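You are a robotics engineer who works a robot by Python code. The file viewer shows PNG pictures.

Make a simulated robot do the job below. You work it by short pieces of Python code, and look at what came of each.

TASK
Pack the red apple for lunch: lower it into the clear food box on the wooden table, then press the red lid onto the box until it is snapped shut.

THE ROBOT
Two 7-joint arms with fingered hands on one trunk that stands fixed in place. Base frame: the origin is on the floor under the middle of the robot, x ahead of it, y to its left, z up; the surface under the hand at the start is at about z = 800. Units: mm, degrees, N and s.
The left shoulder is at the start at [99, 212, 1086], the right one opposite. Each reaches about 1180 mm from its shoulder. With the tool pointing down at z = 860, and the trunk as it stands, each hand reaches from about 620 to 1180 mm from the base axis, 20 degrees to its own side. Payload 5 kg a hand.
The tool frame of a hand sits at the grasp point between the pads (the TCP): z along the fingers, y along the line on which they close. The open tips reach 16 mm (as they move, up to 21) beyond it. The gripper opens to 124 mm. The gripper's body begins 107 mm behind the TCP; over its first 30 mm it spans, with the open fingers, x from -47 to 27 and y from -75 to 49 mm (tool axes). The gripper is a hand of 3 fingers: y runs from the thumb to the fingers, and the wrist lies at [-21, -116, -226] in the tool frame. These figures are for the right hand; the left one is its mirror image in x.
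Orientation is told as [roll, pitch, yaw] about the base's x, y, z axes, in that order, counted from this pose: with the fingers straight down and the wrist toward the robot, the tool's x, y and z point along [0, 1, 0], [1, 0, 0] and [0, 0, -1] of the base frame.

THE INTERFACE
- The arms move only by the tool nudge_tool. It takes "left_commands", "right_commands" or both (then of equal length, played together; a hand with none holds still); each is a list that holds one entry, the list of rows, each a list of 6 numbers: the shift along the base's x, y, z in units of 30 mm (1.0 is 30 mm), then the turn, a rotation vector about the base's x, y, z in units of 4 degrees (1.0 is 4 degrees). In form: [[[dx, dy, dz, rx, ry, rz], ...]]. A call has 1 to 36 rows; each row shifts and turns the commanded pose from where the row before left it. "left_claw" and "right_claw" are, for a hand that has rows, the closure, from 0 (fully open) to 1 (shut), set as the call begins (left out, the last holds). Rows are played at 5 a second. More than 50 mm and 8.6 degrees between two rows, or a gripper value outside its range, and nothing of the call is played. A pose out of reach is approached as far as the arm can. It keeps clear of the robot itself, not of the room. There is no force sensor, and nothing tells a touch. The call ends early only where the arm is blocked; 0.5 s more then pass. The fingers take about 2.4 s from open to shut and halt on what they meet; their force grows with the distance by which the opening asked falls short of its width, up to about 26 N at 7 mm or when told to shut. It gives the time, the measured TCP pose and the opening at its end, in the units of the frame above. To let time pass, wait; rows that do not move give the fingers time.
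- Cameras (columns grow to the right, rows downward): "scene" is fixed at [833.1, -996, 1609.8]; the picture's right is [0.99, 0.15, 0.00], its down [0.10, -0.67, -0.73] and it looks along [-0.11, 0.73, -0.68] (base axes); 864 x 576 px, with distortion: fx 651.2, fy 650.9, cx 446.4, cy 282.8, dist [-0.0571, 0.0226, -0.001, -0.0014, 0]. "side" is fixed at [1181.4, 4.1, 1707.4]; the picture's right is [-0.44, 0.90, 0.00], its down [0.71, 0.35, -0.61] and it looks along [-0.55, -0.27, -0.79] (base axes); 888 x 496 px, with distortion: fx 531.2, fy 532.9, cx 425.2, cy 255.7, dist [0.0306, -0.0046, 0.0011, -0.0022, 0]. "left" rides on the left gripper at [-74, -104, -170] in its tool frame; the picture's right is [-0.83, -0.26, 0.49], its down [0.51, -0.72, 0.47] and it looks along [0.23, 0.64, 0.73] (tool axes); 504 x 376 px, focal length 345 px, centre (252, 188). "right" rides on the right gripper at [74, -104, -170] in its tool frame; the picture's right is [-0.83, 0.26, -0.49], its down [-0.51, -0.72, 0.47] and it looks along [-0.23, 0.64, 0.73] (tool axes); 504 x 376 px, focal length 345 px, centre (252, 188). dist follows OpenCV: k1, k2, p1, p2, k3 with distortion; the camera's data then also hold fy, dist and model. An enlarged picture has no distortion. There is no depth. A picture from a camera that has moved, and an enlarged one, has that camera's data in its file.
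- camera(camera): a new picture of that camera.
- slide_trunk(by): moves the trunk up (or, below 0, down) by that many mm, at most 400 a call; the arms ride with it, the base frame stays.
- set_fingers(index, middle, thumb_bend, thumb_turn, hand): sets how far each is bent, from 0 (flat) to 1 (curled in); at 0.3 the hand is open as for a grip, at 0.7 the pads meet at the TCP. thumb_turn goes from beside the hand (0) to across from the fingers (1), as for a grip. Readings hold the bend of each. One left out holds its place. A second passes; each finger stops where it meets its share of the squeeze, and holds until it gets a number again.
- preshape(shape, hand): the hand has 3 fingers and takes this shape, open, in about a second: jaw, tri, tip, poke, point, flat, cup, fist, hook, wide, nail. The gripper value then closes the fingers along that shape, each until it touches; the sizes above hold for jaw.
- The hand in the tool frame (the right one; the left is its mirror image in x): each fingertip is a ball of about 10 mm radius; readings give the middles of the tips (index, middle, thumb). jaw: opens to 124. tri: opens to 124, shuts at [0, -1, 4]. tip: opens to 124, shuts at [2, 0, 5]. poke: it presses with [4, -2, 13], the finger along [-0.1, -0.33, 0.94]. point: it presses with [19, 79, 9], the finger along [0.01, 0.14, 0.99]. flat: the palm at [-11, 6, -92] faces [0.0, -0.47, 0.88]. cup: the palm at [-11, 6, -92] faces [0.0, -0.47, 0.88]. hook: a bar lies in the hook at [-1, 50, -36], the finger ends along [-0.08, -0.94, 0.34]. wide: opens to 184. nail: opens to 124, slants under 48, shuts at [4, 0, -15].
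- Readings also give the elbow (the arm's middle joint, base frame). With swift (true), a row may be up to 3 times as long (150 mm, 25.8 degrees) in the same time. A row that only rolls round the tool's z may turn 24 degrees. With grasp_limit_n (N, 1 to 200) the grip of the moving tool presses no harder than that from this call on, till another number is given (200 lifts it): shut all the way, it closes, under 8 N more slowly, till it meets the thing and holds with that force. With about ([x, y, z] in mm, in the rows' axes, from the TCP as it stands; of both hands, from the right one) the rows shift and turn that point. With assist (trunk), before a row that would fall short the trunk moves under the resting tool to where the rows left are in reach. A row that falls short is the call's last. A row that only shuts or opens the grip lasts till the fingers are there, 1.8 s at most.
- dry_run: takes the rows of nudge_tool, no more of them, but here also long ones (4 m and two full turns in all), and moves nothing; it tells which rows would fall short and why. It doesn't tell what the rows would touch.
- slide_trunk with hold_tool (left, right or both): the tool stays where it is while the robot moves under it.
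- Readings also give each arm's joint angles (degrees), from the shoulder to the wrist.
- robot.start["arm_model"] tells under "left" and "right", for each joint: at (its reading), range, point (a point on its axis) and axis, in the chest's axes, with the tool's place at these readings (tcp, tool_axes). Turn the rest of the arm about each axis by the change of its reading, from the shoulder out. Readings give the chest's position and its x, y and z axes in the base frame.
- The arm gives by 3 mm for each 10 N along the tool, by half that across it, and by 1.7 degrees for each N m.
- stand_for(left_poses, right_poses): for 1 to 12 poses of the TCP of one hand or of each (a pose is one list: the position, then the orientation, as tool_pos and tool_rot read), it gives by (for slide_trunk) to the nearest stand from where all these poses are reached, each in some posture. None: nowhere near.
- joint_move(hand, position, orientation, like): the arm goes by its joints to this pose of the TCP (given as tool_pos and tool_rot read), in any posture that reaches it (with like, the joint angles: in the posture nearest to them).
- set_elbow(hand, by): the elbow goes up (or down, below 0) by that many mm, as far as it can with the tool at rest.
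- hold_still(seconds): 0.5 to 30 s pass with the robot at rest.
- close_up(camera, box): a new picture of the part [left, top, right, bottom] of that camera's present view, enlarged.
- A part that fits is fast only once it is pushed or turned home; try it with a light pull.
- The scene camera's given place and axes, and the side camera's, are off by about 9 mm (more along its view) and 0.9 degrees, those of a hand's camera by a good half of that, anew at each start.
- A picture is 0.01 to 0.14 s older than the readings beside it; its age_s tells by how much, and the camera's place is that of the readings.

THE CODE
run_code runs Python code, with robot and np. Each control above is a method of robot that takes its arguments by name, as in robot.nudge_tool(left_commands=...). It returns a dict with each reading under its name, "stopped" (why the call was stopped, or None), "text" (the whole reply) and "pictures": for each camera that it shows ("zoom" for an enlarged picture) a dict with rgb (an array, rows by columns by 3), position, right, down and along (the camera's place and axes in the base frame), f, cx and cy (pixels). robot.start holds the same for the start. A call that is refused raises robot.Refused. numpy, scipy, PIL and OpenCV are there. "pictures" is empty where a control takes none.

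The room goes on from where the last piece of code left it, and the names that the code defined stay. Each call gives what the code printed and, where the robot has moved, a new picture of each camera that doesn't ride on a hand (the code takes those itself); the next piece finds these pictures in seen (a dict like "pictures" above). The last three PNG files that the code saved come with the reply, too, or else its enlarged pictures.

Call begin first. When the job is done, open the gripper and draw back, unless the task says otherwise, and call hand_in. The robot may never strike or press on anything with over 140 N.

Request:
begin()

```text
The code runs in /workdir/runs/start0.
time: 0.0
left_tool_pos: [813.2, -8.4, 1136.3]
left_tool_rot: [0.0, -0.1, 0.0]
left_opening: 123.6
left_shape: jaw
left_bend: [0.3, 0.3, 0.3, 0.97]
left_fingertips: [[-8.3, 71.1, 4.2], [16.5, 70.6, 4.9], [-0.4, -72.1, 1.6]]
left_joint angles: [119.8, 14.7, -44.6, 92.7, 44.5, -115.2, 49.6]
left_elbow: [569.9, 311.5, 1059.0]
right_tool_pos: [564.7, -643.5, 1091.5]
right_tool_rot: [0.1, 0.1, 0.1]
right_opening: 123.6
right_shape: jaw
right_bend: [0.3, 0.3, 0.3, 0.97]
right_fingertips: [[9.1, 70.7, 3.8], [-15.2, 71.7, 5.7], [-0.5, -72.3, 2.3]]
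right_joint angles: [71.0, 117.1, -27.3, 105.1, 112.7, -57.0, 2.2]
right_elbow: [6.4, -644.3, 1273.1]
trunk travel left (down, up): [-275.0, 288.0]
chest position: [82.5, -0.4, 1097.7]
chest axes: [[0.8074, -0.0002, -0.59], [0.0002, 1.0, 0.0], [0.59, -0.0001, 0.8074]]
at 0 s; pictures: scene, side
```

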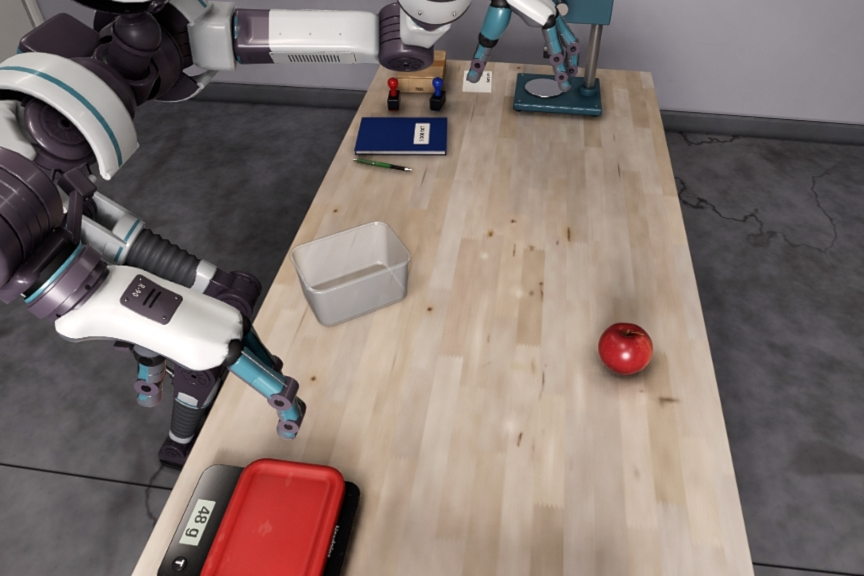

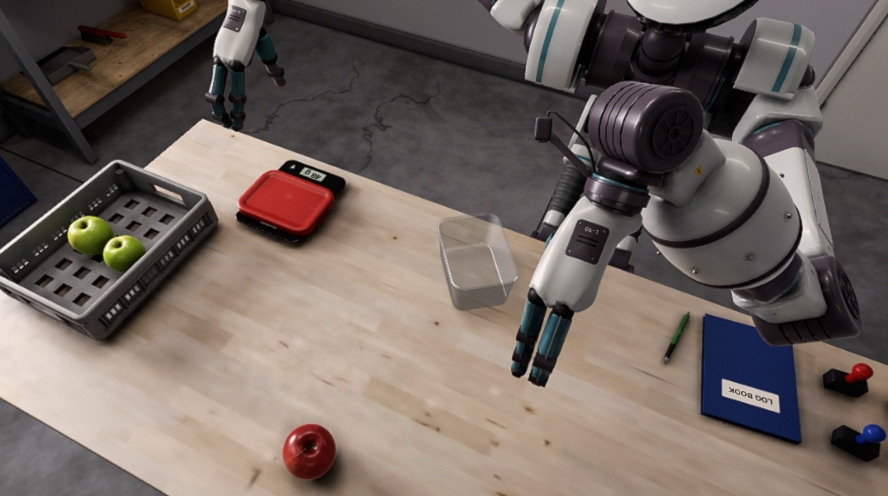

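```python
import numpy as np, cv2, json
from PIL import Image
np.set_printoptions(precision=2, suppress=True)
print(robot.start.keys())
for k,v in robot.start['pictures'].items():
    print(k,{a:b for a,b in v.items() if a!='rgb'})
print(robot.start['arm_model'])
def save(p,name):
    Image.fromarray(np.asarray(p['rgb']).astype(np.uint8)).save(name)
r=robot.camera(camera='left'); save(r['pictures']['left'],'l.png'); print({a:b for a,b in r['pictures']['left'].items() if a!='rgb'})
r=robot.camera(camera='right'); save(r['pictures']['right'],'r.png')
r=robot.close_up(camera='side',box=[220,140,370,260]); save(r['pictures']['zoom'],'z.png'); print(r['text']); print({a:b for a,b in r['pictures']['zoom'].items() if a!='rgb'}, r['pictures']['zoom']['rgb'].shape)
```

```text
dict_keys(['stopped', 'text', 'time', 'left_tool_pos', 'left_tool_rot', 'left_opening', 'left_shape', 'left_bend', 'left_fingertips', 'left_joint angles', 'left_elbow', 'right_tool_pos', 'right_tool_rot', 'right_opening', 'right_shape', 'right_bend', 'right_fingertips', 'right_joint angles', 'right_elbow', 'trunk travel left (down, up)', 'chest position', 'chest axes', 'pictures', 'arm_model'])
scene {'position': array([ 833.1, -996. , 1609.8]), 'right': array([0.99, 0.15, 0.  ]), 'down': array([ 0.1 , -0.67, -0.73]), 'along': array([-0.11,  0.73, -0.68]), 'f': 651.2, 'cx': 446.4, 'cy': 282.8, 'fy': 650.9, 'dist': array([-0.06,  0.02, -0.  , -0.  ,  0.  ]), 'model': 'radial', 'age_s': 0.022}
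right {'position': array([ 459.9, -569.2, 1261.6]), 'right': array([ 0.26, -0.83,  0.49]), 'down': array([-0.72, -0.51, -0.47]), 'along': array([ 0.64, -0.23, -0.73]), 'f': 345.0, 'cx': 252.0, 'cy': 188.0, 'age_s': 0.044}
left {'position': array([ 709.3,  -83. , 1306.8]), 'right': array([-0.26, -0.83, -0.49]), 'down': array([-0.72,  0.51, -0.47]), 'along': array([ 0.64,  0.23, -0.73]), 'f': 345.0, 'cx': 252.0, 'cy': 188.0, 'age_s': 0.034}
side {'position': array([1181.4,    4.1, 1707.4]), 'right': array([-0.44,  0.9 ,  0.  ]), 'down': array([ 0.71,  0.35, -0.61]), 'along': array([-0.55, -0.27, -0.79]), 'f': 531.2, 'cx': 425.2, 'cy': 255.7, 'fy': 532.9, 'dist': array([ 0.03, -0.  ,  0.  , -0.  ,  0.  ]), 'model': 'radial', 'age_s': 0.018}
{'left': {'at': [119.75, 14.74, -44.57, 92.66, 44.51, -115.17, 49.64], 'range': [[-66.0, 170.0], [-23.0, 147.0], [-147.0, 147.0], [2.0, 144.0], [-164.0, 164.0], [-115.0, 115.0], [-172.0, 172.0]], 'point': [[20.0, 127.9, 0.0], [20.0, 211.7, 0.0], [140.5, 248.2, 68.9], [414.5, 309.1, 255.0], [410.8, 219.6, 370.1], [339.5, 12.5, 575.5], [392.2, 12.5, 559.6]], 'axis': [[0.0, -1.0, 0.0], [-0.4963, 0.0, 0.8682], [-0.8396, -0.2545, -0.4799], [0.5057, -0.689, -0.5192], [0.2372, 0.6897, -0.6841], [-0.2209, -0.6475, -0.7293], [-0.9571, 0.0001, 0.2898]], 'slides': [False, False, False, False, False, False, False], 'tcp': [566.1, -8.8, 461.7], 'tool_axes': [[0.0001, 1.0, 0.0001], [0.8074, -0.0002, 0.59], [0.59, 0.0, -0.8074]]}, 'right': {'at': [71.05, 117.09, -27.26, 105.15, 112.7, -57.04, 2.18], 'range': [[-66.0, 170.0], [-23.0, 147.0], [-147.0, 147.0], [2.0, 144.0], [-164.0, 164.0], [-115.0, 115.0], [-172.0, 172.0]], 'point': [[20.0, -128.0, 0.0], [20.0, -211.7, 0.0], [-41.8, -339.5, 21.2], [-161.9, -645.1, 96.2], [-62.6, -673.5, 199.1], [166.7, -664.2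, 392.8], [219.3, -664.2, 376.9]], 'axis': [[0.0, -1.0, 0.0], [-0.3247, 0.0, -0.9458], [-0.4308, -0.8903, 0.1479], [-0.5997, 0.4049, 0.6902], [0.7635, 0.0313, 0.6451], [0.0104, -0.9993, 0.0361], [0.9572, -0.0004, -0.2894]], 'slides': [False, False, False, False, False, False, False], 'tcp': [393.3, -642.9, 279.1], 'tool_axes': [[0.0006, 1.0, 0.0003], [0.8072, -0.0006, 0.5903], [0.5903, -0.0001, -0.8072]]}}
{'position': array([ 709.3,  -83. , 1306.8]), 'right': array([-0.26, -0.83, -0.49]), 'down': array([-0.72,  0.51, -0.47]), 'along': array([ 0.64,  0.23, -0.73]), 'f': 345.0, 'cx': 252.0, 'cy': 188.0, 'age_s': 0.034}
4.17 times; it has an f, cx and cy of its own
{'position': array([1181.4,    4.1, 1707.4]), 'right': array([-0.44,  0.9 ,  0.  ]), 'down': array([ 0.71,  0.35, -0.61]), 'along': array([-0.55, -0.27, -0.79]), 'f': 2215.4, 'cx': 983.6, 'cy': 480.3, 'age_s': 0.018} (498, 888, 3)
at 0 s; pictures: l.png, r.png, z.png
```

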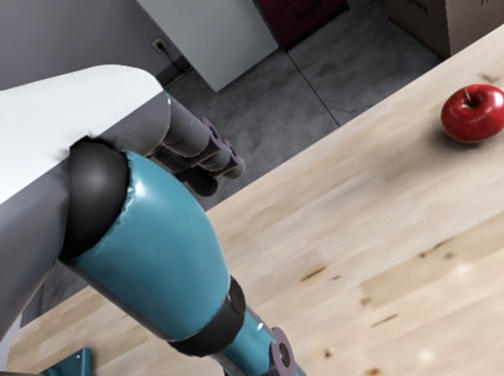

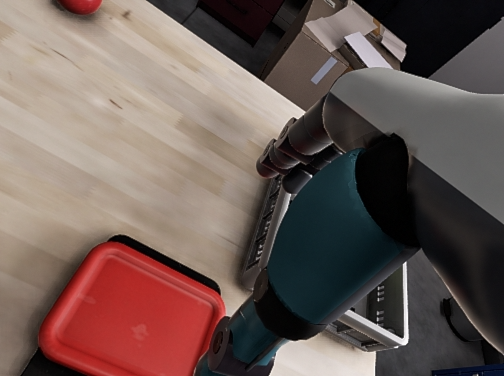

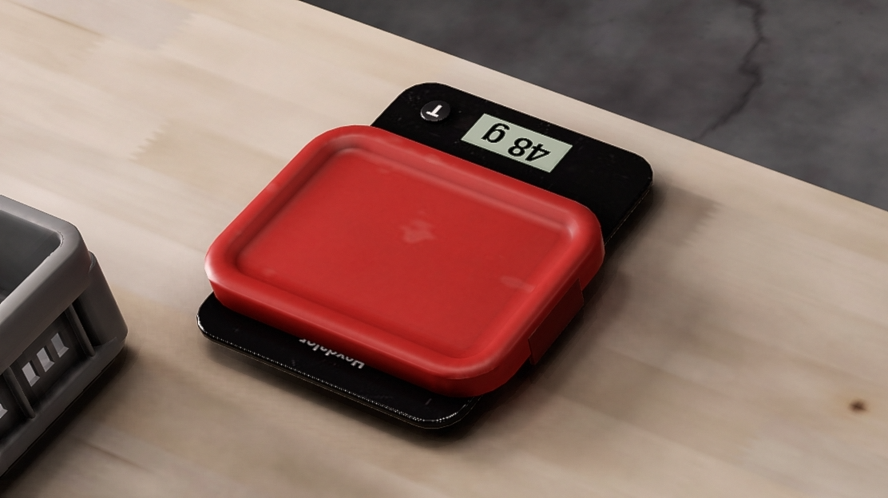

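```python
P={}
def zoom(cam,box,name):
    r=robot.close_up(camera=cam,box=box); p=r['pictures']['zoom']; save(p,name+'.png'); P[name]=p; return p
P['z_lid_side']=r['pictures']['zoom']
P['scene0']=robot.start['pictures']['scene'];P['side0']=robot.start['pictures']['side']
P['left0']=robot.start['pictures']['left'];P['right0']=robot.start['pictures']['right']
zoom('side',[410,195,550,320],'box_side')
zoom('scene',[275,205,430,335],'box_scene')
zoom('scene',[150,435,380,576],'lid_scene')
for k in P: print(k,P[k]['rgb'].shape,P[k]['f'],P[k]['cx'],P[k]['cy'])
print(repr(P['side0']['right'].tolist()),P['side0']['down'].tolist(),P['side0']['along'].tolist(),P['side0']['dist'].tolist())
```

```text
z_lid_side (498, 888, 3) 2215.4 983.6 480.3
scene0 (576, 864, 3) 651.2 446.4 282.8
side0 (496, 888, 3) 531.2 425.2 255.7
left0 (376, 504, 3) 345.0 252.0 188.0
right0 (376, 504, 3) 345.0 252.0 188.0
box_side (498, 888, 3) 2124.6 224.8 242.1
box_scene (576, 864, 3) 2873.2 847.5 344.4
lid_scene (576, 864, 3) 2390.0 1108.3 -542.4
[-0.4437, 0.8962, 0.0] [0.7107, 0.3519, -0.6091] [-0.5459, -0.2703, -0.7931] [0.0306, -0.0046, 0.0011, -0.0022, 0.0]
at 0 s; pictures: box_side.png, box_scene.png, lid_scene.png
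```

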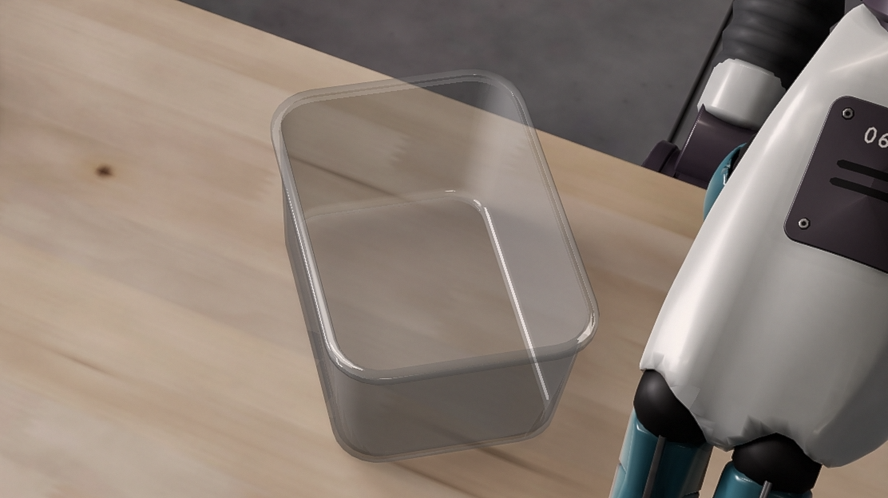

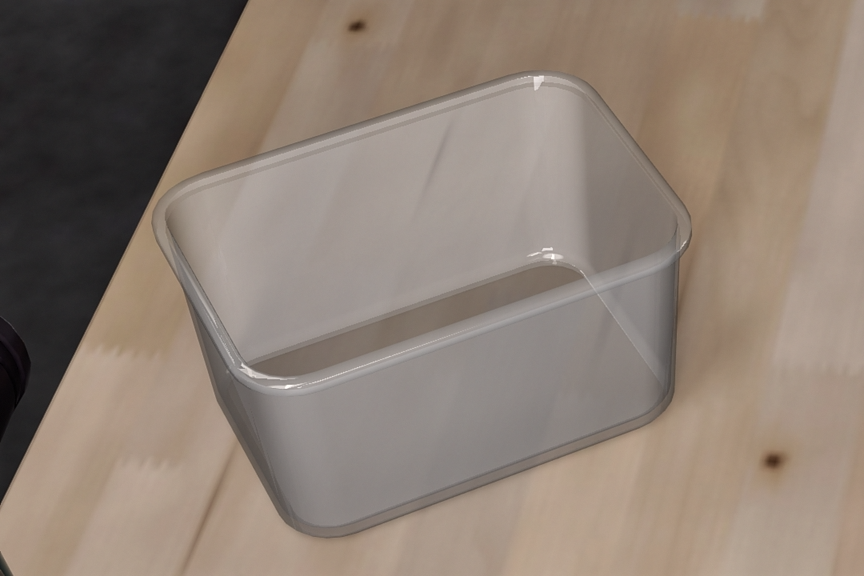

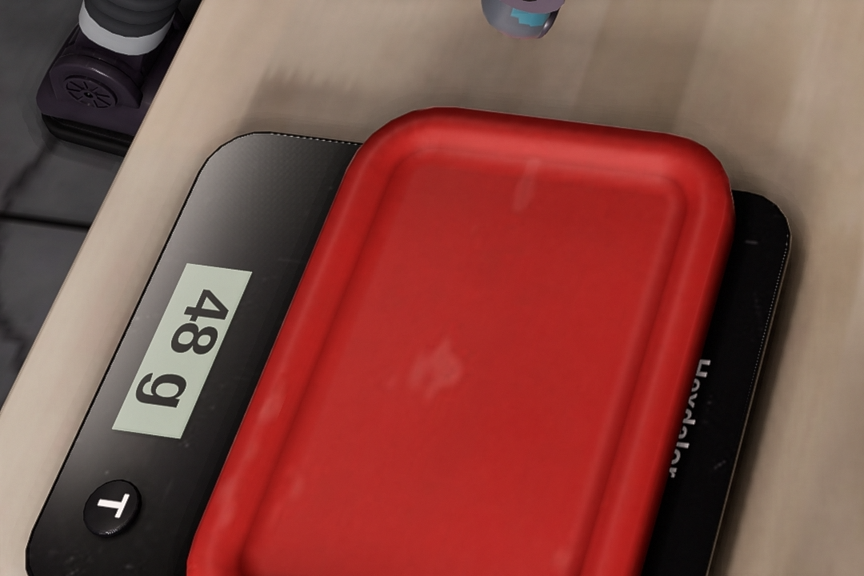

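```python
from scipy.spatial.transform import Rotation as Rot
from scipy.optimize import least_squares
def camR(p):
    M=np.array([p['right'],p['down'],p['along']],float).T
    U,S,Vt=np.linalg.svd(M); return U@Vt
def K_(p): return np.array([[p['f'],0,p['cx']],[0,p.get('fy',p['f']),p['cy']],[0,0,1.]])
def ray(p,uv):
    d=p.get('dist'); 
    if d is None: d=np.zeros(5)
    xy=cv2.undistortPoints(np.array([[uv]],float),K_(p),np.array(d,float))[0,0]
    v=camR(p)@np.array([xy[0],xy[1],1.]); return np.array(p['position'],float),v/np.linalg.norm(v)
def onz(p,uv,z):
    o,v=ray(p,uv); return o+v*(z-o[2])/v[2]
def proj(p,X):
    X=np.atleast_2d(np.array(X,float)); Xc=(X-p['position'])@camR(p)
    d=p.get('dist'); 
    if d is None: d=np.zeros(5)
    return cv2.projectPoints(Xc,np.zeros(3),np.zeros(3),K_(p),np.array(d,float))[0][:,0]
def tri(*obs):
    A=np.zeros((3,3));b=np.zeros(3);L=[]
    for p,uv in obs:
        o,v=ray(p,uv);M=np.eye(3)-np.outer(v,v);A+=M;b+=M@o;L.append((o,M))
    X=np.linalg.solve(A,b); return X,[round(float(np.linalg.norm(M@(X-o))),1) for o,M in L]
S=P['scene0'];D=P['side0']
print('apple',tri((S,(625.5,348.5)),(D,(309,451))), tri((S,(625.5,348.5)),(D,(309,451)),(P['left0'],(474,114))))
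print('knot a',tri((S,(313.5,378.5)),(P['box_side'],(104,171))))
print('knot b',tri((P['box_scene'],(773,461)),(D,(439,323))))
print('T',tri((P['lid_scene'],(112,506)),(P['z_lid_side'],(435,110))))
print('mark',tri((P['lid_scene'],(438,367)),(P['z_lid_side'],(416,231))))
print('box c',tri((P['box_scene'],(262,386)),(P['box_side'],(282,103))),tri((P['box_scene'],(686,245)),(P['box_side'],(348,376))),tri((P['box_scene'],(565,75)),(P['box_side'],(592,336))),tri((P['box_scene'],(160,203)),(P['box_side'],(500,77))))
for uv in [(215,265),(345,130),(595,215),(480,378)]: print(onz(P['z_lid_side'],uv,838))
```

```text
apple (array([1012.95, -282.  ,  840.4 ]), [5.3, 5.3]) (array([1013.91, -282.61,  843.06]), [6.4, 4.6, 2.4])
knot a (array([ 532.43, -387.01,  799.59]), [7.9, 7.9])
knot b (array([ 686.18, -206.02,  800.44]), [6.9, 6.9])
T (array([ 459.62, -706.61,  816.92]), [5.8, 5.8])
mark (array([ 553.85, -649.92,  829.61]), [6.0, 6.0])
box c (array([ 515.75, -287.62,  891.09]), [8.5, 8.5]) (array([ 652.91, -187.44,  890.73]), [9.6, 9.6]) (array([583.53, -93.78, 893.08]), [9.0, 9.0]) (array([ 446.47, -194.62,  889.84]), [9.9, 9.9])
[ 635.25 -724.93  838.  ]
[ 519.63 -724.91  838.  ]
[ 513.58 -562.85  838.  ]
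[ 638.31 -553.08  838.  ]
at 0 s; pictures: none, as the robot has not moved
```

```python
R0=np.array([[0,1,0],[1,0,0],[0,0,-1.]]).T
def Rtool(rpy): return Rot.from_euler('xyz',rpy,degrees=True).as_matrix()@R0
def rpy_of(R): return Rot.from_matrix(R@R0.T).as_euler('xyz',degrees=True)
st=dict(robot.start)
def upd(r):
    global st
    for k,v in r.items():
        if k not in('pictures',): st[k]=v
    return r
def pose(h): return np.array(st[h+'_tool_pos'],float),Rtool(st[h+'_tool_rot'])
def mkrows(p0,Ra,p1,Rb,step=30,astep=6,n=None):
    d=np.array(p1,float)-p0; rv=Rot.from_matrix(Rb@Ra.T).as_rotvec(degrees=True)
    if n is None: n=int(max(1,np.ceil(np.linalg.norm(d)/step),np.ceil(np.linalg.norm(rv)/astep)))
    return [list(map(float,np.r_[d/n/30,rv/n/4]))]*n
def path_rows(h,wps,step=30,astep=6):
    p,R=pose(h);rows=[]
    for w,rpy in wps:
        Rb=R if rpy is None else Rtool(rpy)
        rows+=mkrows(p,R,w,Rb,step,astep);p=np.array(w,float);R=Rb
    return rows
def dry(h,wps,step=45,astep=8):
    rows=path_rows(h,wps,step,astep)
    if len(rows)>36: rows=path_rows(h,wps,step*3,astep*3)
    r=robot.dry_run(**{h+'_commands':[rows]}); print(len(rows),r['text'][:900]); return r
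def show(h):
    print(h,'pos',st[h+'_tool_pos'],'rot',st[h+'_tool_rot'],'open',st[h+'_opening'],'J',st[h+'_joint angles'],'elb',st[h+'_elbow'],'stopped',st['stopped'])
def go(h,wps,step=30,astep=6,**kw):
    rows=path_rows(h,wps,step,astep)
    for i in range(0,len(rows),36):
        r=upd(robot.nudge_tool(**{h+'_commands':[rows[i:i+36]]},**kw))
        if r['stopped']: print('STOP',r['stopped']); break
    show(h); return r
def t(**kw):
    try:
        r=robot.stand_for(**kw); print(kw,'->',r['text'])
    except Exception as e: print('ERR',e)
t(right_poses=[[575,-645,830,0,0,0],[549,-191,900,0,0,-54],[549,-191,980,0,0,-54]])
t(right_poses=[[1013,-282,840,0,0,0],[549,-191,845,0,0,36],[549,-191,980,0,0,36]])
t(left_poses=[[575,-645,830,0,0,0],[549,-191,900,0,0,-54]])
t(left_poses=[[549,-191,900,0,0,-54]])
dry('right',[([575,-645,830],[0,0,0]),([575,-645,1000],[0,0,0]),([549,-191,1000],[0,0,-54]),([549,-191,900],[0,0,-54])])
dry('right',[([1013,-282,1000],[0,0,20]),([1013,-282,840],[0,0,20]),([1013,-282,1000],[0,0,20]),([549,-191,1000],[0,0,36]),([549,-191,845],[0,0,36])])
```

```text
{'right_poses': [[575, -645, 830, 0, 0, 0], [549, -191, 900, 0, 0, -54], [549, -191, 980, 0, 0, -54]]} -> by: 0.0
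{'right_poses': [[1013, -282, 840, 0, 0, 0], [549, -191, 845, 0, 0, 36], [549, -191, 980, 0, 0, 36]]} -> by: -100.0
{'left_poses': [[575, -645, 830, 0, 0, 0], [549, -191, 900, 0, 0, -54]]} -> by: None
{'left_poses': [[549, -191, 900, 0, 0, -54]]} -> by: 0.0
24 every row is in reach
right fingertips at the last pose, as now bent (base frame): [[598.0, -242.0, 896.0], [578.0, -258.0, 895.0], [507.0, -131.0, 898.0]]
36 every row is in reach
right fingertips at the last pose, as now bent (base frame): [[602.0, -141.0, 841.0], [617.0, -161.0, 840.0], [491.0, -232.0, 843.0]]
at 0 s; pictures: scene, side
```

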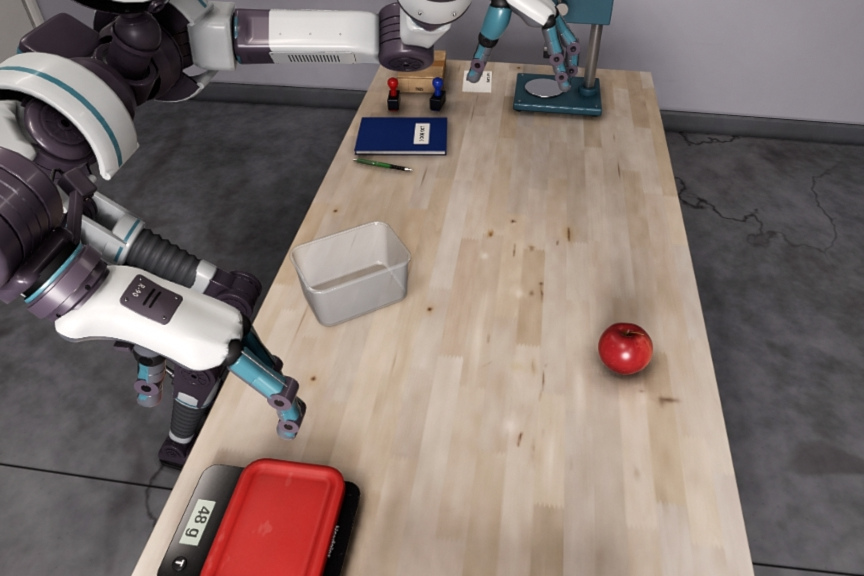

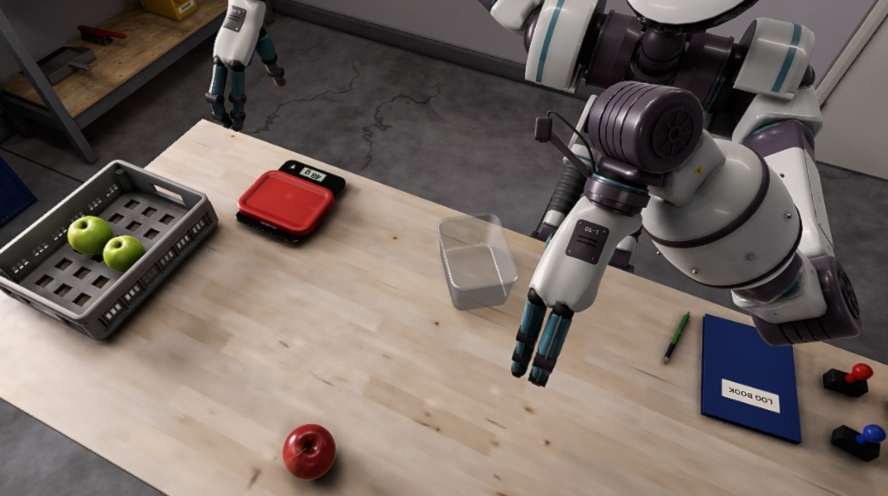

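```python
for uv in [(514,110),(601,115),(600,90),(517,78),(445,60),(392,108)]: print(uv,onz(S,uv,800))
for uv in [(204,120),(888,365),(0,400),(160,495)]: print('edge',onz(D,uv,800))
for uv in [(117,162),(208,198),(85,322)]: print('crate',onz(D,uv,880))
dry('left',[([830,130,1136],[0,0,-20])])
V=[]  # calibration views
def snap(h,name=None):
    r=robot.camera(camera=h); p=dict(r['pictures'][h]); p['cam']=h
    if h in('left','right'): p['tcp']=pose(h)
    V.append(p)
    if name: save(p,name+'.png'); P[name]=p
    return p
snap('left');snap('right')
r=upd(robot.preshape(shape='wide',hand='right')); print(r['text'])
snap('right','r_wide')
```

```text
(514, 110) [770.09 550.14 800.  ]
(601, 115) [993.36 560.2  800.  ]
(600, 90) [993.96 703.01 800.  ]
(517, 78) [764.16 739.17 800.  ]
(445, 60) [546.08 825.47 800.  ]
(392, 108) [455.82 511.58 800.  ]
edge [  411.06 -1030.92   800.  ]
edge [404.34 568.26 800.  ]
edge [1170.38 -830.59  800.  ]
edge [1169.22 -469.66  800.  ]
crate [  680.83 -1012.74   880.  ]
crate [ 678.19 -760.    880.  ]
crate [1010.23 -751.34  880.  ]
4 every row is in reach
left fingertips at the last pose, as now bent (base frame): [[893.0, 97.0, 1132.0], [901.0, 120.0, 1131.0], [761.0, 154.0, 1135.0]]
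time: 0.9
left_tool_pos: [813.2, -8.2, 1136.3]
left_tool_rot: [0.0, -0.1, 0.0]
left_opening: 123.6
left_shape: jaw
left_bend: [0.3, 0.3, 0.3, 0.97]
left_fingertips: [[-8.3, 71.1, 4.2], [16.5, 70.6, 4.9], [-0.4, -72.1, 1.6]]
left_joint angles: [119.8, 14.7, -44.6, 92.7, 44.5, -115.2, 49.6]
left_elbow: [569.9, 311.5, 1059.0]
right_tool_pos: [564.9, -643.4, 1091.6]
right_tool_rot: [0.1, 0.1, 0.1]
right_opening: 182.4
right_shape: wide
right_bend: [0.15, 0.18, 0.0, 1.0]
right_fingertips: [[9.3, 99.7, -17.4], [-16.2, 97.7, -15.3], [-1.3, -102.5, -18.8]]
right_joint angles: [71.1, 117.1, -27.3, 105.1, 112.7, -57.0, 2.2]
right_elbow: [6.4, -644.3, 1273.1]
trunk travel left (down, up): [-275.0, 288.0]
chest position: [82.5, -0.4, 1097.7]
chest axes: [[0.8074, 0.0, -0.59], [0.0, 1.0, 0.0], [0.59, 0.0, 0.8074]]
at 1 s; pictures: scene, side, r_wide.png
```

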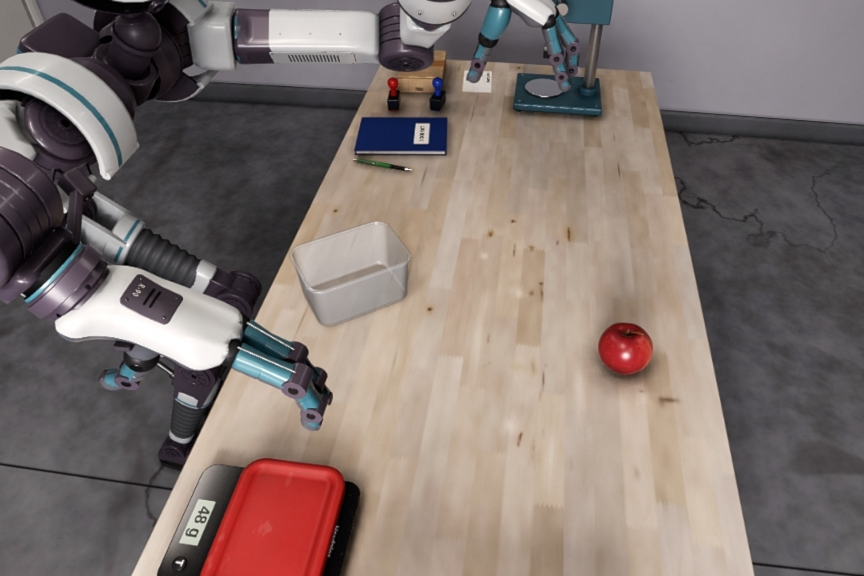

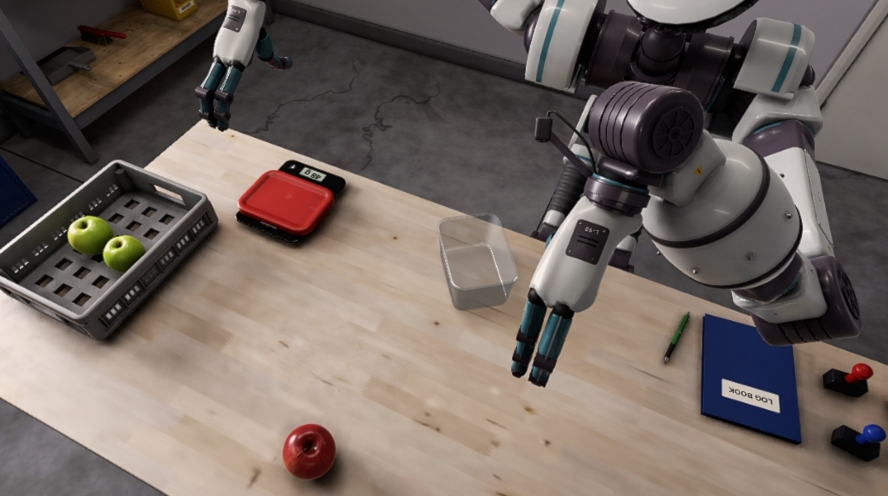

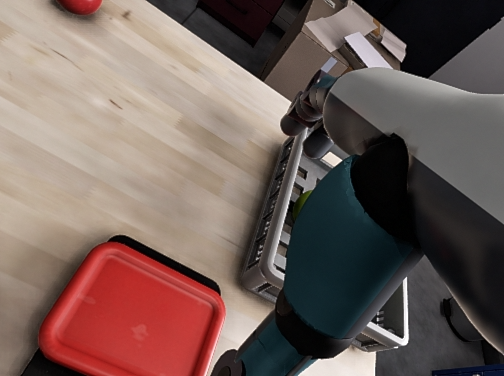

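```python
Z=[0,0,0,0,0,0]
def claw(h,c,n=1,**kw):
    r=upd(robot.nudge_tool(**{h+'_commands':[[Z]*n],h+'_claw':c},**kw))
    print(c,st[h+'_opening'],st[h+'_bend'],st[h+'_fingertips'],st['time']); return r
for c in [0.1,0.2,0.25,0.3,0.35,0.4,0.5,0.0]:
    claw('right',c,3)
go('left',[([830,130,1136],[0,0,-20])])
snap('left')
```

```text
0.1 166.1 [0.21, 0.21, 0.0, 1.0] [[8.8, 91.7, -10.0], [-17.1, 93.3, -8.5], [0.5, -94.6, -11.1]] 2.2
0.2 147.4 [0.26, 0.25, 0.0, 1.0] [[8.1, 82.5, -3.5], [-16.2, 84.2, -1.9], [-0.1, -83.4, -5.5]] 4.0
0.25 137.6 [0.28, 0.27, 0.19, 0.97] [[8.2, 78.1, 0.0], [-16.2, 78.8, 1.3], [0.1, -80.6, -1.9]] 5.5
0.3 129.6 [0.3, 0.29, 0.36, 0.97] [[7.9, 73.0, 2.6], [-16.7, 73.2, 4.5], [-0.3, -75.0, 1.2]] 6.8
0.35 116.6 [0.31, 0.31, 0.33, 0.97] [[8.5, 70.0, 4.6], [-15.9, 70.6, 5.3], [-0.2, -69.6, 3.6]] 8.1
0.4 108.9 [0.35, 0.35, 0.35, 0.98] [[8.7, 64.4, 5.6], [-15.2, 64.7, 4.6], [-0.3, -65.5, 3.3]] 9.2
0.5 94.3 [0.4, 0.4, 0.39, 0.99] [[7.9, 56.4, 5.2], [-15.1, 56.5, 4.5], [-0.2, -57.0, 4.5]] 10.4
0.0 183.3 [0.15, 0.16, 0.0, 1.0] [[8.6, 100.4, -19.2], [-15.6, 101.3, -18.1], [-0.5, -103.7, -19.4]] 12.8
left pos [829.0, 133.7, 1136.2] rot [0.1, -0.1, -20.4] open 123.6 J [122.1, 34.6, -49.0, 93.0, 67.1, -97.1, 27.6] elb [510.5, 458.7, 1085.4] stopped None
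at 14 s; pictures: scene, side
```

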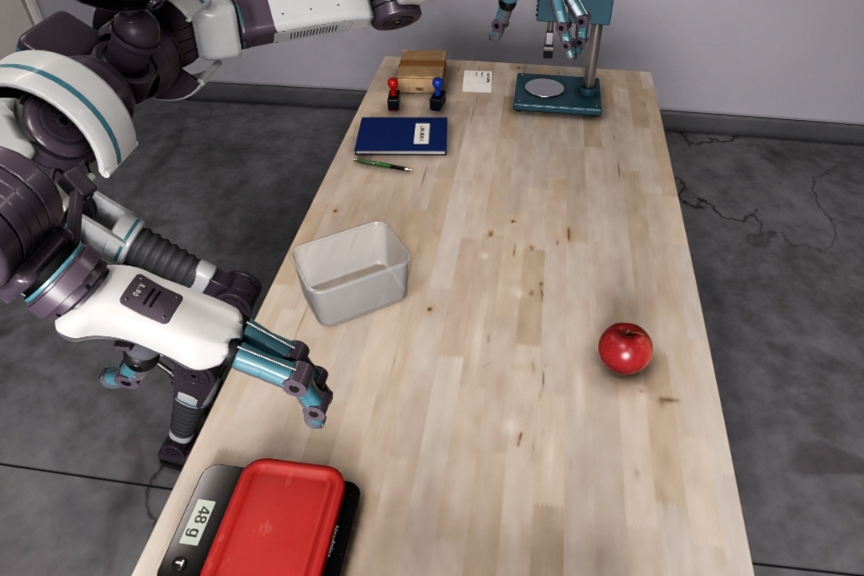

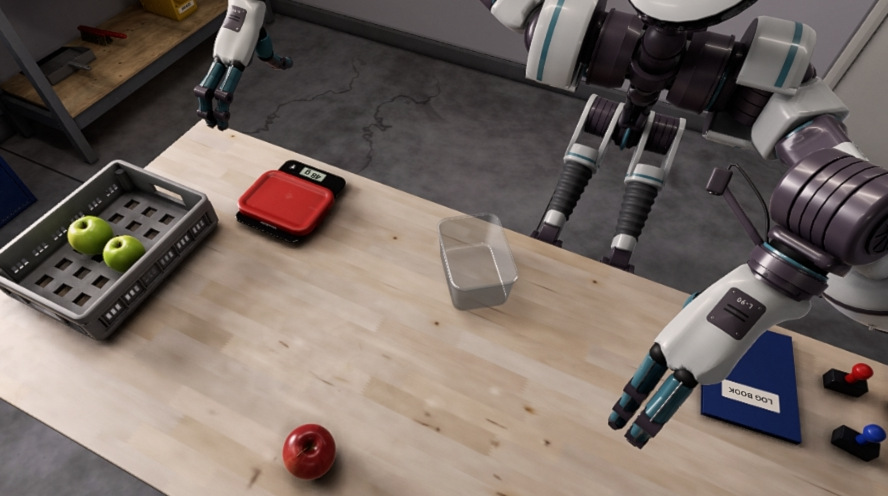

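```python
def zsnap(cam,box,name=None,keep=True):
    r=robot.close_up(camera=cam,box=[int(b) for b in box]); p=dict(r['pictures']['zoom']); p['cam']=cam
    if cam in('left','right'): p['tcp']=pose(cam)
    if keep: V.append(p)
    if name: save(p,name+'.png'); P[name]=p
    return p
for x in (150,440):
    for y in (20,200,384):
        zsnap('scene',[x+ (140 if y==20 and x==150 else 0),y,x+288+(140 if y==20 and x==150 else 0),y+192])
for x,y in [(130,120),(380,170),(130,300),(380,330),(592,280)]:
    zsnap('side',[x,y,x+296,y+165])
def full(h,name=None):
    return zsnap(h,[0,0,504,376],name)
p=zsnap('right',[0,150,300,376],'r1'); print(p['rgb'].shape,p['f'],p['cx'],p['cy'])
dry('right',[([560,-450,1060],[0,0,0]),([540,-300,1060],[0,0,10]),([560,-300,1060],[0,0,45])])
go('right',[([560,-450,1060],[0,0,0])]); snap('right','r2')
go('right',[([540,-280,1060],[0,0,10])]); snap('right','r3')
```

```text
(376, 504, 3) 574.0 419.3 63.2
14 every row is in reach
right fingertips at the last pose, as now bent (base frame): [[625.0, -222.0, 1079.0], [644.0, -239.0, 1078.0], [487.0, -372.0, 1079.0]]
right pos [560.5, -452.2, 1057.3] rot [0.0, 0.1, 0.0] open 183.3 J [59.9, 122.5, -14.9, 127.0, 102.0, -48.8, 32.0] elb [30.7, -619.6, 1328.3] stopped None
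right pos [540.6, -278.5, 1064.3] rot [-0.3, -0.2, 10.0] open 183.3 J [45.1, 129.0, 7.9, 137.6, 102.4, -43.9, 46.0] elb [89.4, -580.2, 1388.8] stopped None
at 18 s; pictures: scene, side, r1.png, r2.png, r3.png
```

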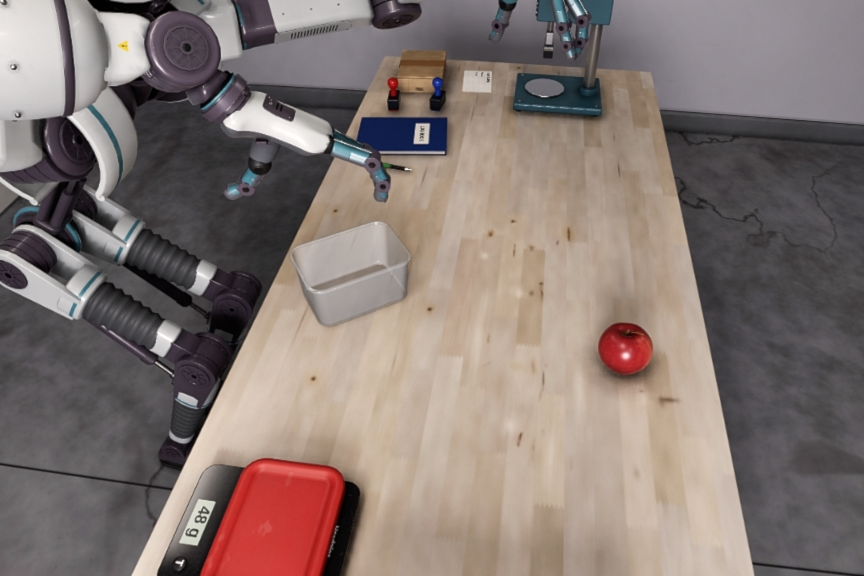

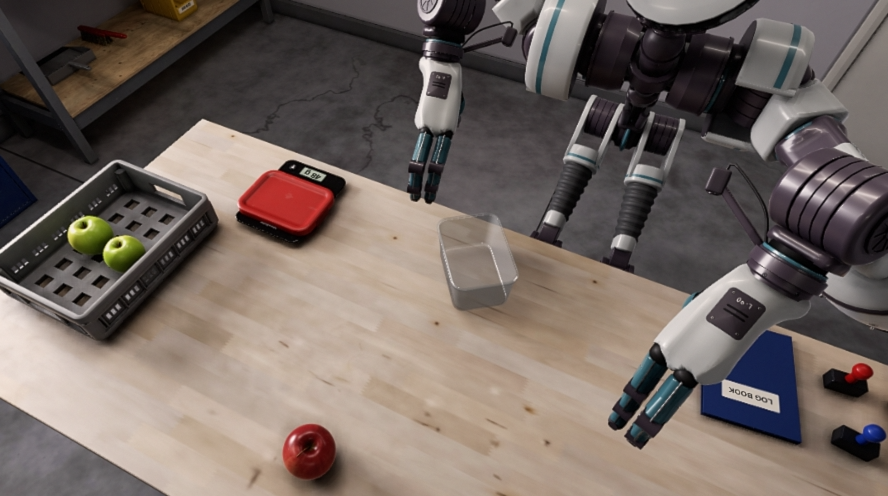

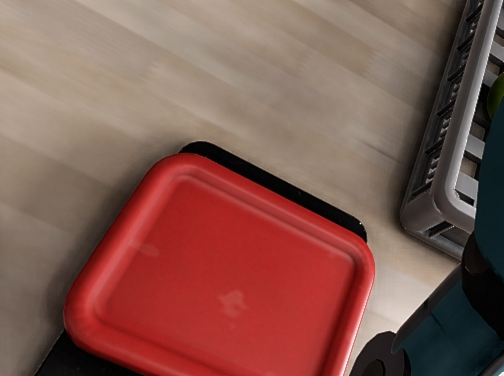

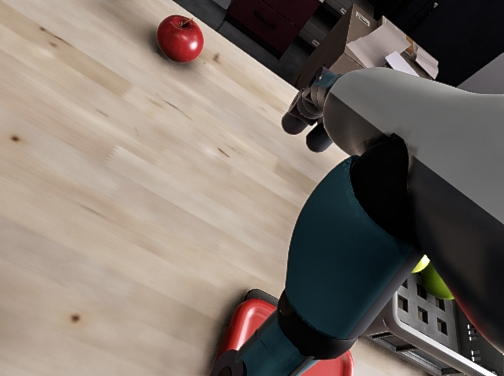

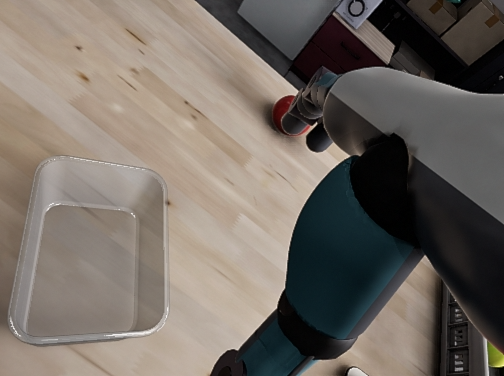

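```python
V=[v for v in V if v is not P['r2'] and v is not P['r3']]
def settle(s=0.6):
    upd(robot.hold_still(seconds=s))
settle(); show('right')
snap('right','r3'); zsnap('right',[0,130,250,376],'r3z')
for i,(w,rpy) in enumerate([([560,-300,1060],[0,0,45]),([600,-260,1060],[0,15,20]),([560,-230,1040],[0,10,-25]),([600,-230,1040],[0,0,-54])]):
    r=dry('right',[(w,rpy)])
    if 'every row' not in r['text']: continue
    go('right',[(w,rpy)]); settle(); show('right'); snap('right','s%d'%i)
im=np.vstack([np.hstack([P['s0']['rgb'],P['s1']['rgb']]),np.hstack([P['s2']['rgb'],P['s3']['rgb']])]); Image.fromarray(im).save('m.png')
```

```text
right pos [540.7, -279.0, 1064.3] rot [-0.1, -0.4, 9.9] open 183.3 J [45.3, 128.8, 7.8, 137.5, 102.5, -43.9, 45.9] elb [86.2, -580.7, 1388.9] stopped None
5 every row is in reach
right fingertips at the last pose, as now bent (base frame): [[624.0, -221.0, 1077.0], [643.0, -238.0, 1076.0], [486.0, -371.0, 1078.0]]
right pos [559.2, -298.8, 1059.0] rot [0.1, -0.2, 45.1] open 183.3 J [36.4, 111.1, 16.7, 126.8, 120.7, -53.1, -6.4] elb [130.8, -652.0, 1268.0] stopped None
right pos [559.4, -298.8, 1058.9] rot [0.1, -0.1, 44.9] open 183.3 J [36.4, 111.2, 16.7, 126.7, 120.7, -53.1, -6.2] elb [130.8, -652.0, 1268.0] stopped None
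4 every row is in reach
right fingertips at the last pose, as now bent (base frame): [[693.0, -216.0, 1051.0], [702.0, -239.0, 1050.0], [511.0, -292.0, 1106.0]]
right pos [599.9, -259.6, 1060.7] rot [-0.2, 15.6, 20.2] open 183.4 J [23.6, 134.7, 22.4, 120.8, 122.1, -52.5, 22.3] elb [207.6, -542.3, 1418.5] stopped None
right pos [599.9, -259.8, 1060.7] rot [-0.2, 15.5, 20.3] open 183.3 J [23.6, 134.7, 22.3, 120.9, 122.1, -52.5, 22.2] elb [205.1, -540.1, 1418.0] stopped None
6 every row is in reach
right fingertips at the last pose, as now bent (base frame): [[657.0, -265.0, 1040.0], [647.0, -288.0, 1039.0], [471.0, -188.0, 1075.0]]
right pos [560.4, -230.4, 1037.6] rot [0.4, 9.9, -25.3] open 183.3 J [22.6, 134.1, 30.9, 133.7, 100.4, -66.4, 90.4] elb [211.2, -541.9, 1414.4] stopped None
right pos [560.0, -230.2, 1037.9] rot [0.2, 9.9, -25.1] open 183.3 J [22.5, 134.1, 30.9, 133.6, 100.5, -66.4, 90.1] elb [211.2, -541.9, 1414.4] stopped None
4 every row is in reach
right fingertips at the last pose, as now bent (base frame): [[666.0, -306.0, 1060.0], [646.0, -322.0, 1059.0], [539.0, -147.0, 1060.0]]
right pos [599.0, -229.4, 1041.3] rot [0.1, -0.1, -54.3] open 183.4 J [7.4, 138.1, 45.8, 129.9, 94.1, -88.8, 124.4] elb [302.5, -514.0, 1401.8] stopped None
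right pos [598.9, -229.8, 1041.1] rot [0.1, -0.1, -54.2] open 183.4 J [7.5, 138.1, 45.8, 129.9, 94.1, -88.7, 124.2] elb [302.5, -514.0, 1401.8] stopped None
at 28 s; pictures: scene, side, s2.png, s3.png, m.png
```

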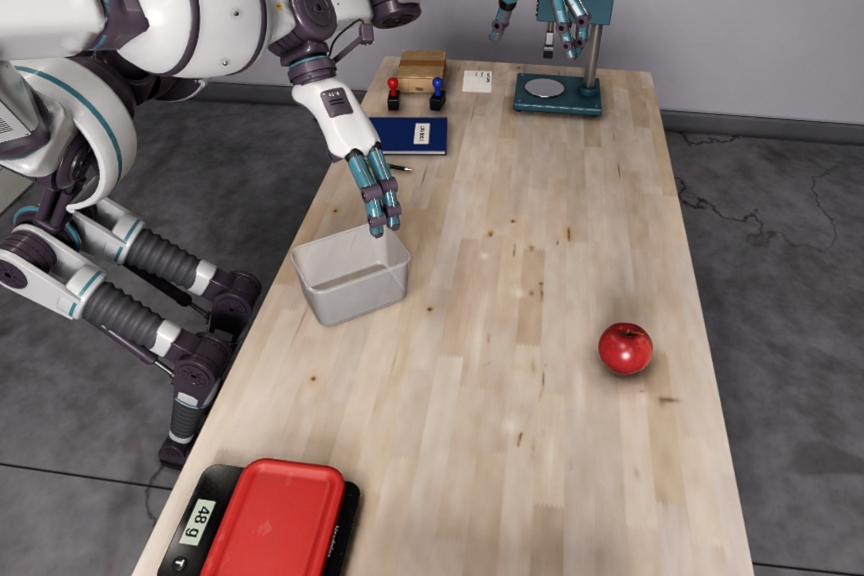

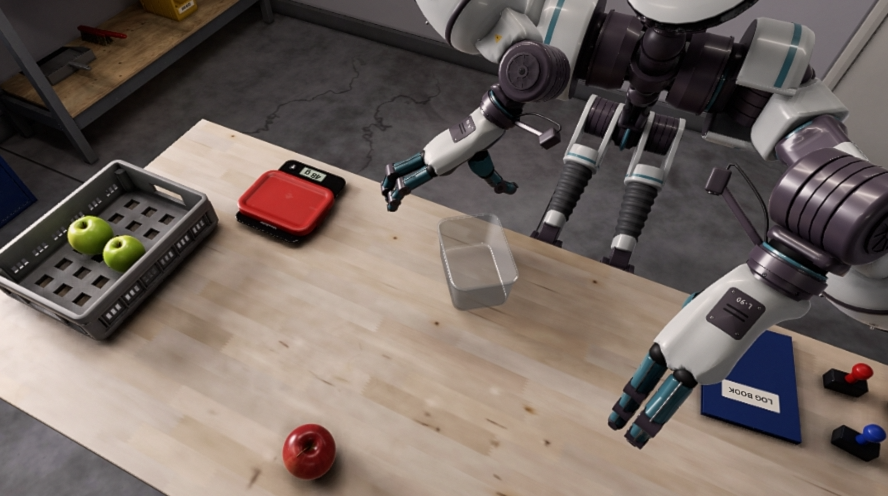

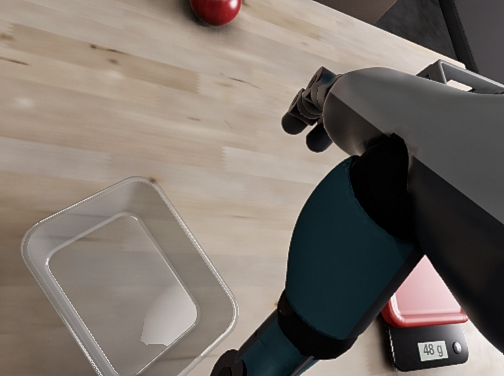

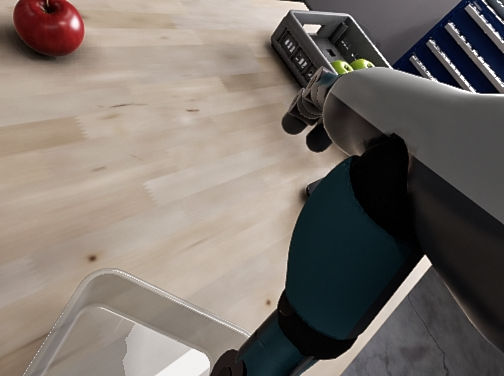

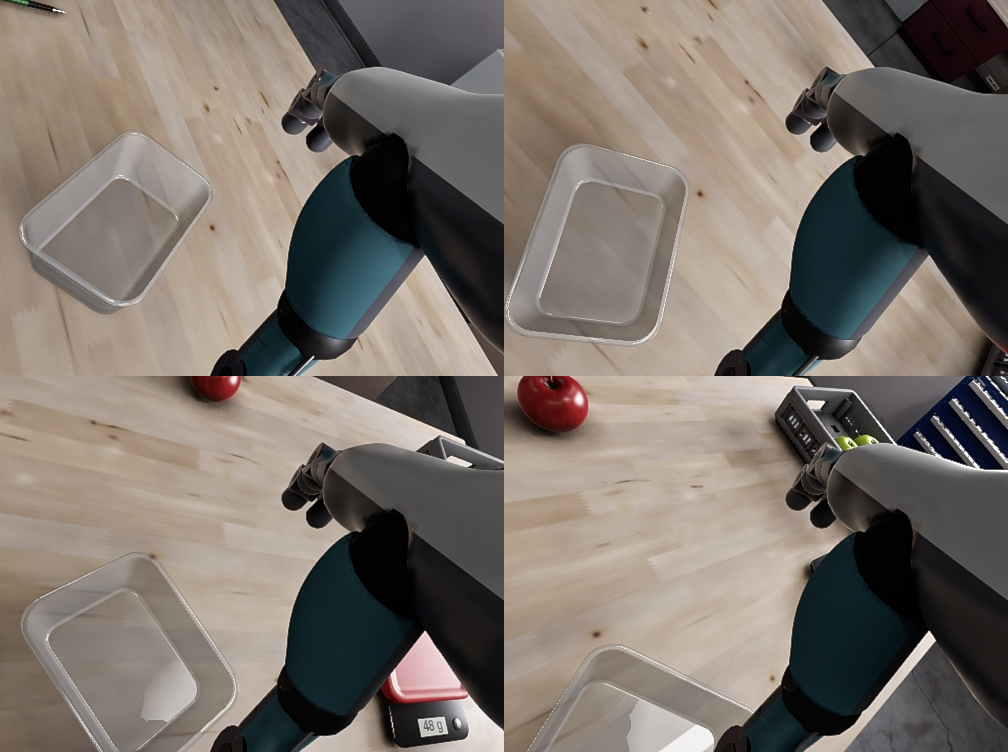

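```python
def tour(h,poses,pre):
    names=[]
    for i,(w,rpy) in enumerate(poses):
        rows=path_rows(h,[(w,rpy)],45,8)
        r=robot.dry_run(**{h+'_commands':[rows]})
        if 'every row' not in r['text']: print('skip',w,rpy,r['text'][:300]); continue
        go(h,[(w,rpy)]); settle(); snap(h); P[pre+str(i)]=V[-1]; names.append(pre+str(i))
    return names
def mosaic(names,fn='m.png',nc=2):
    ims=[np.asarray(P[n]['rgb']) for n in names]
    while len(ims)%nc: ims.append(np.zeros_like(ims[0]))
    Image.fromarray(np.vstack([np.hstack(ims[i:i+nc]) for i in range(0,len(ims),nc)])).save(fn)
n=tour('right',[([620,-450,1040],[0,0,-10]),([540,-680,1030],[0,5,-20]),([560,-720,1030],[0,10,20]),([620,-760,1050],[0,10,50]),([800,-450,1030],[0,0,25]),([930,-340,1020],[0,0,10])],'t')
mosaic(n)
```

```text
right pos [620.3, -447.6, 1042.3] rot [-0.2, 0.2, -9.6] open 183.4 J [21.4, 96.5, 36.0, 122.9, 80.3, -78.6, 46.9] elb [146.6, -686.6, 1153.3] stopped None
right pos [541.0, -681.3, 1027.9] rot [0.0, 4.7, -19.9] open 183.4 J [25.0, 73.9, 49.8, 108.3, 70.2, -100.8, 21.1] elb [101.5, -677.1, 976.1] stopped None
right pos [559.9, -720.7, 1030.2] rot [0.0, 10.2, 20.1] open 183.4 J [26.4, 83.8, 40.8, 88.7, 93.7, -96.1, -22.4] elb [120.0, -692.5, 1050.4] stopped None
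right pos [620.3, -760.7, 1048.6] rot [0.1, 9.7, 49.9] open 183.4 J [10.7, 104.5, 33.1, 64.7, 124.1, -90.2, -64.6] elb [185.7, -671.3, 1199.5] stopped None
right pos [795.5, -447.1, 1030.3] rot [0.1, 0.2, 25.2] open 183.4 J [1.8, 120.4, 33.2, 91.2, 121.1, -48.3, -10.6] elb [271.9, -616.7, 1280.6] stopped None
right pos [933.7, -342.8, 1019.9] rot [-0.1, -0.2, 10.4] open 183.4 J [-13.0, 139.3, 39.9, 77.7, 115.4, -42.5, 14.1] elb [401.6, -503.2, 1314.0] stopped None
at 44 s; pictures: scene, side, m.png
```

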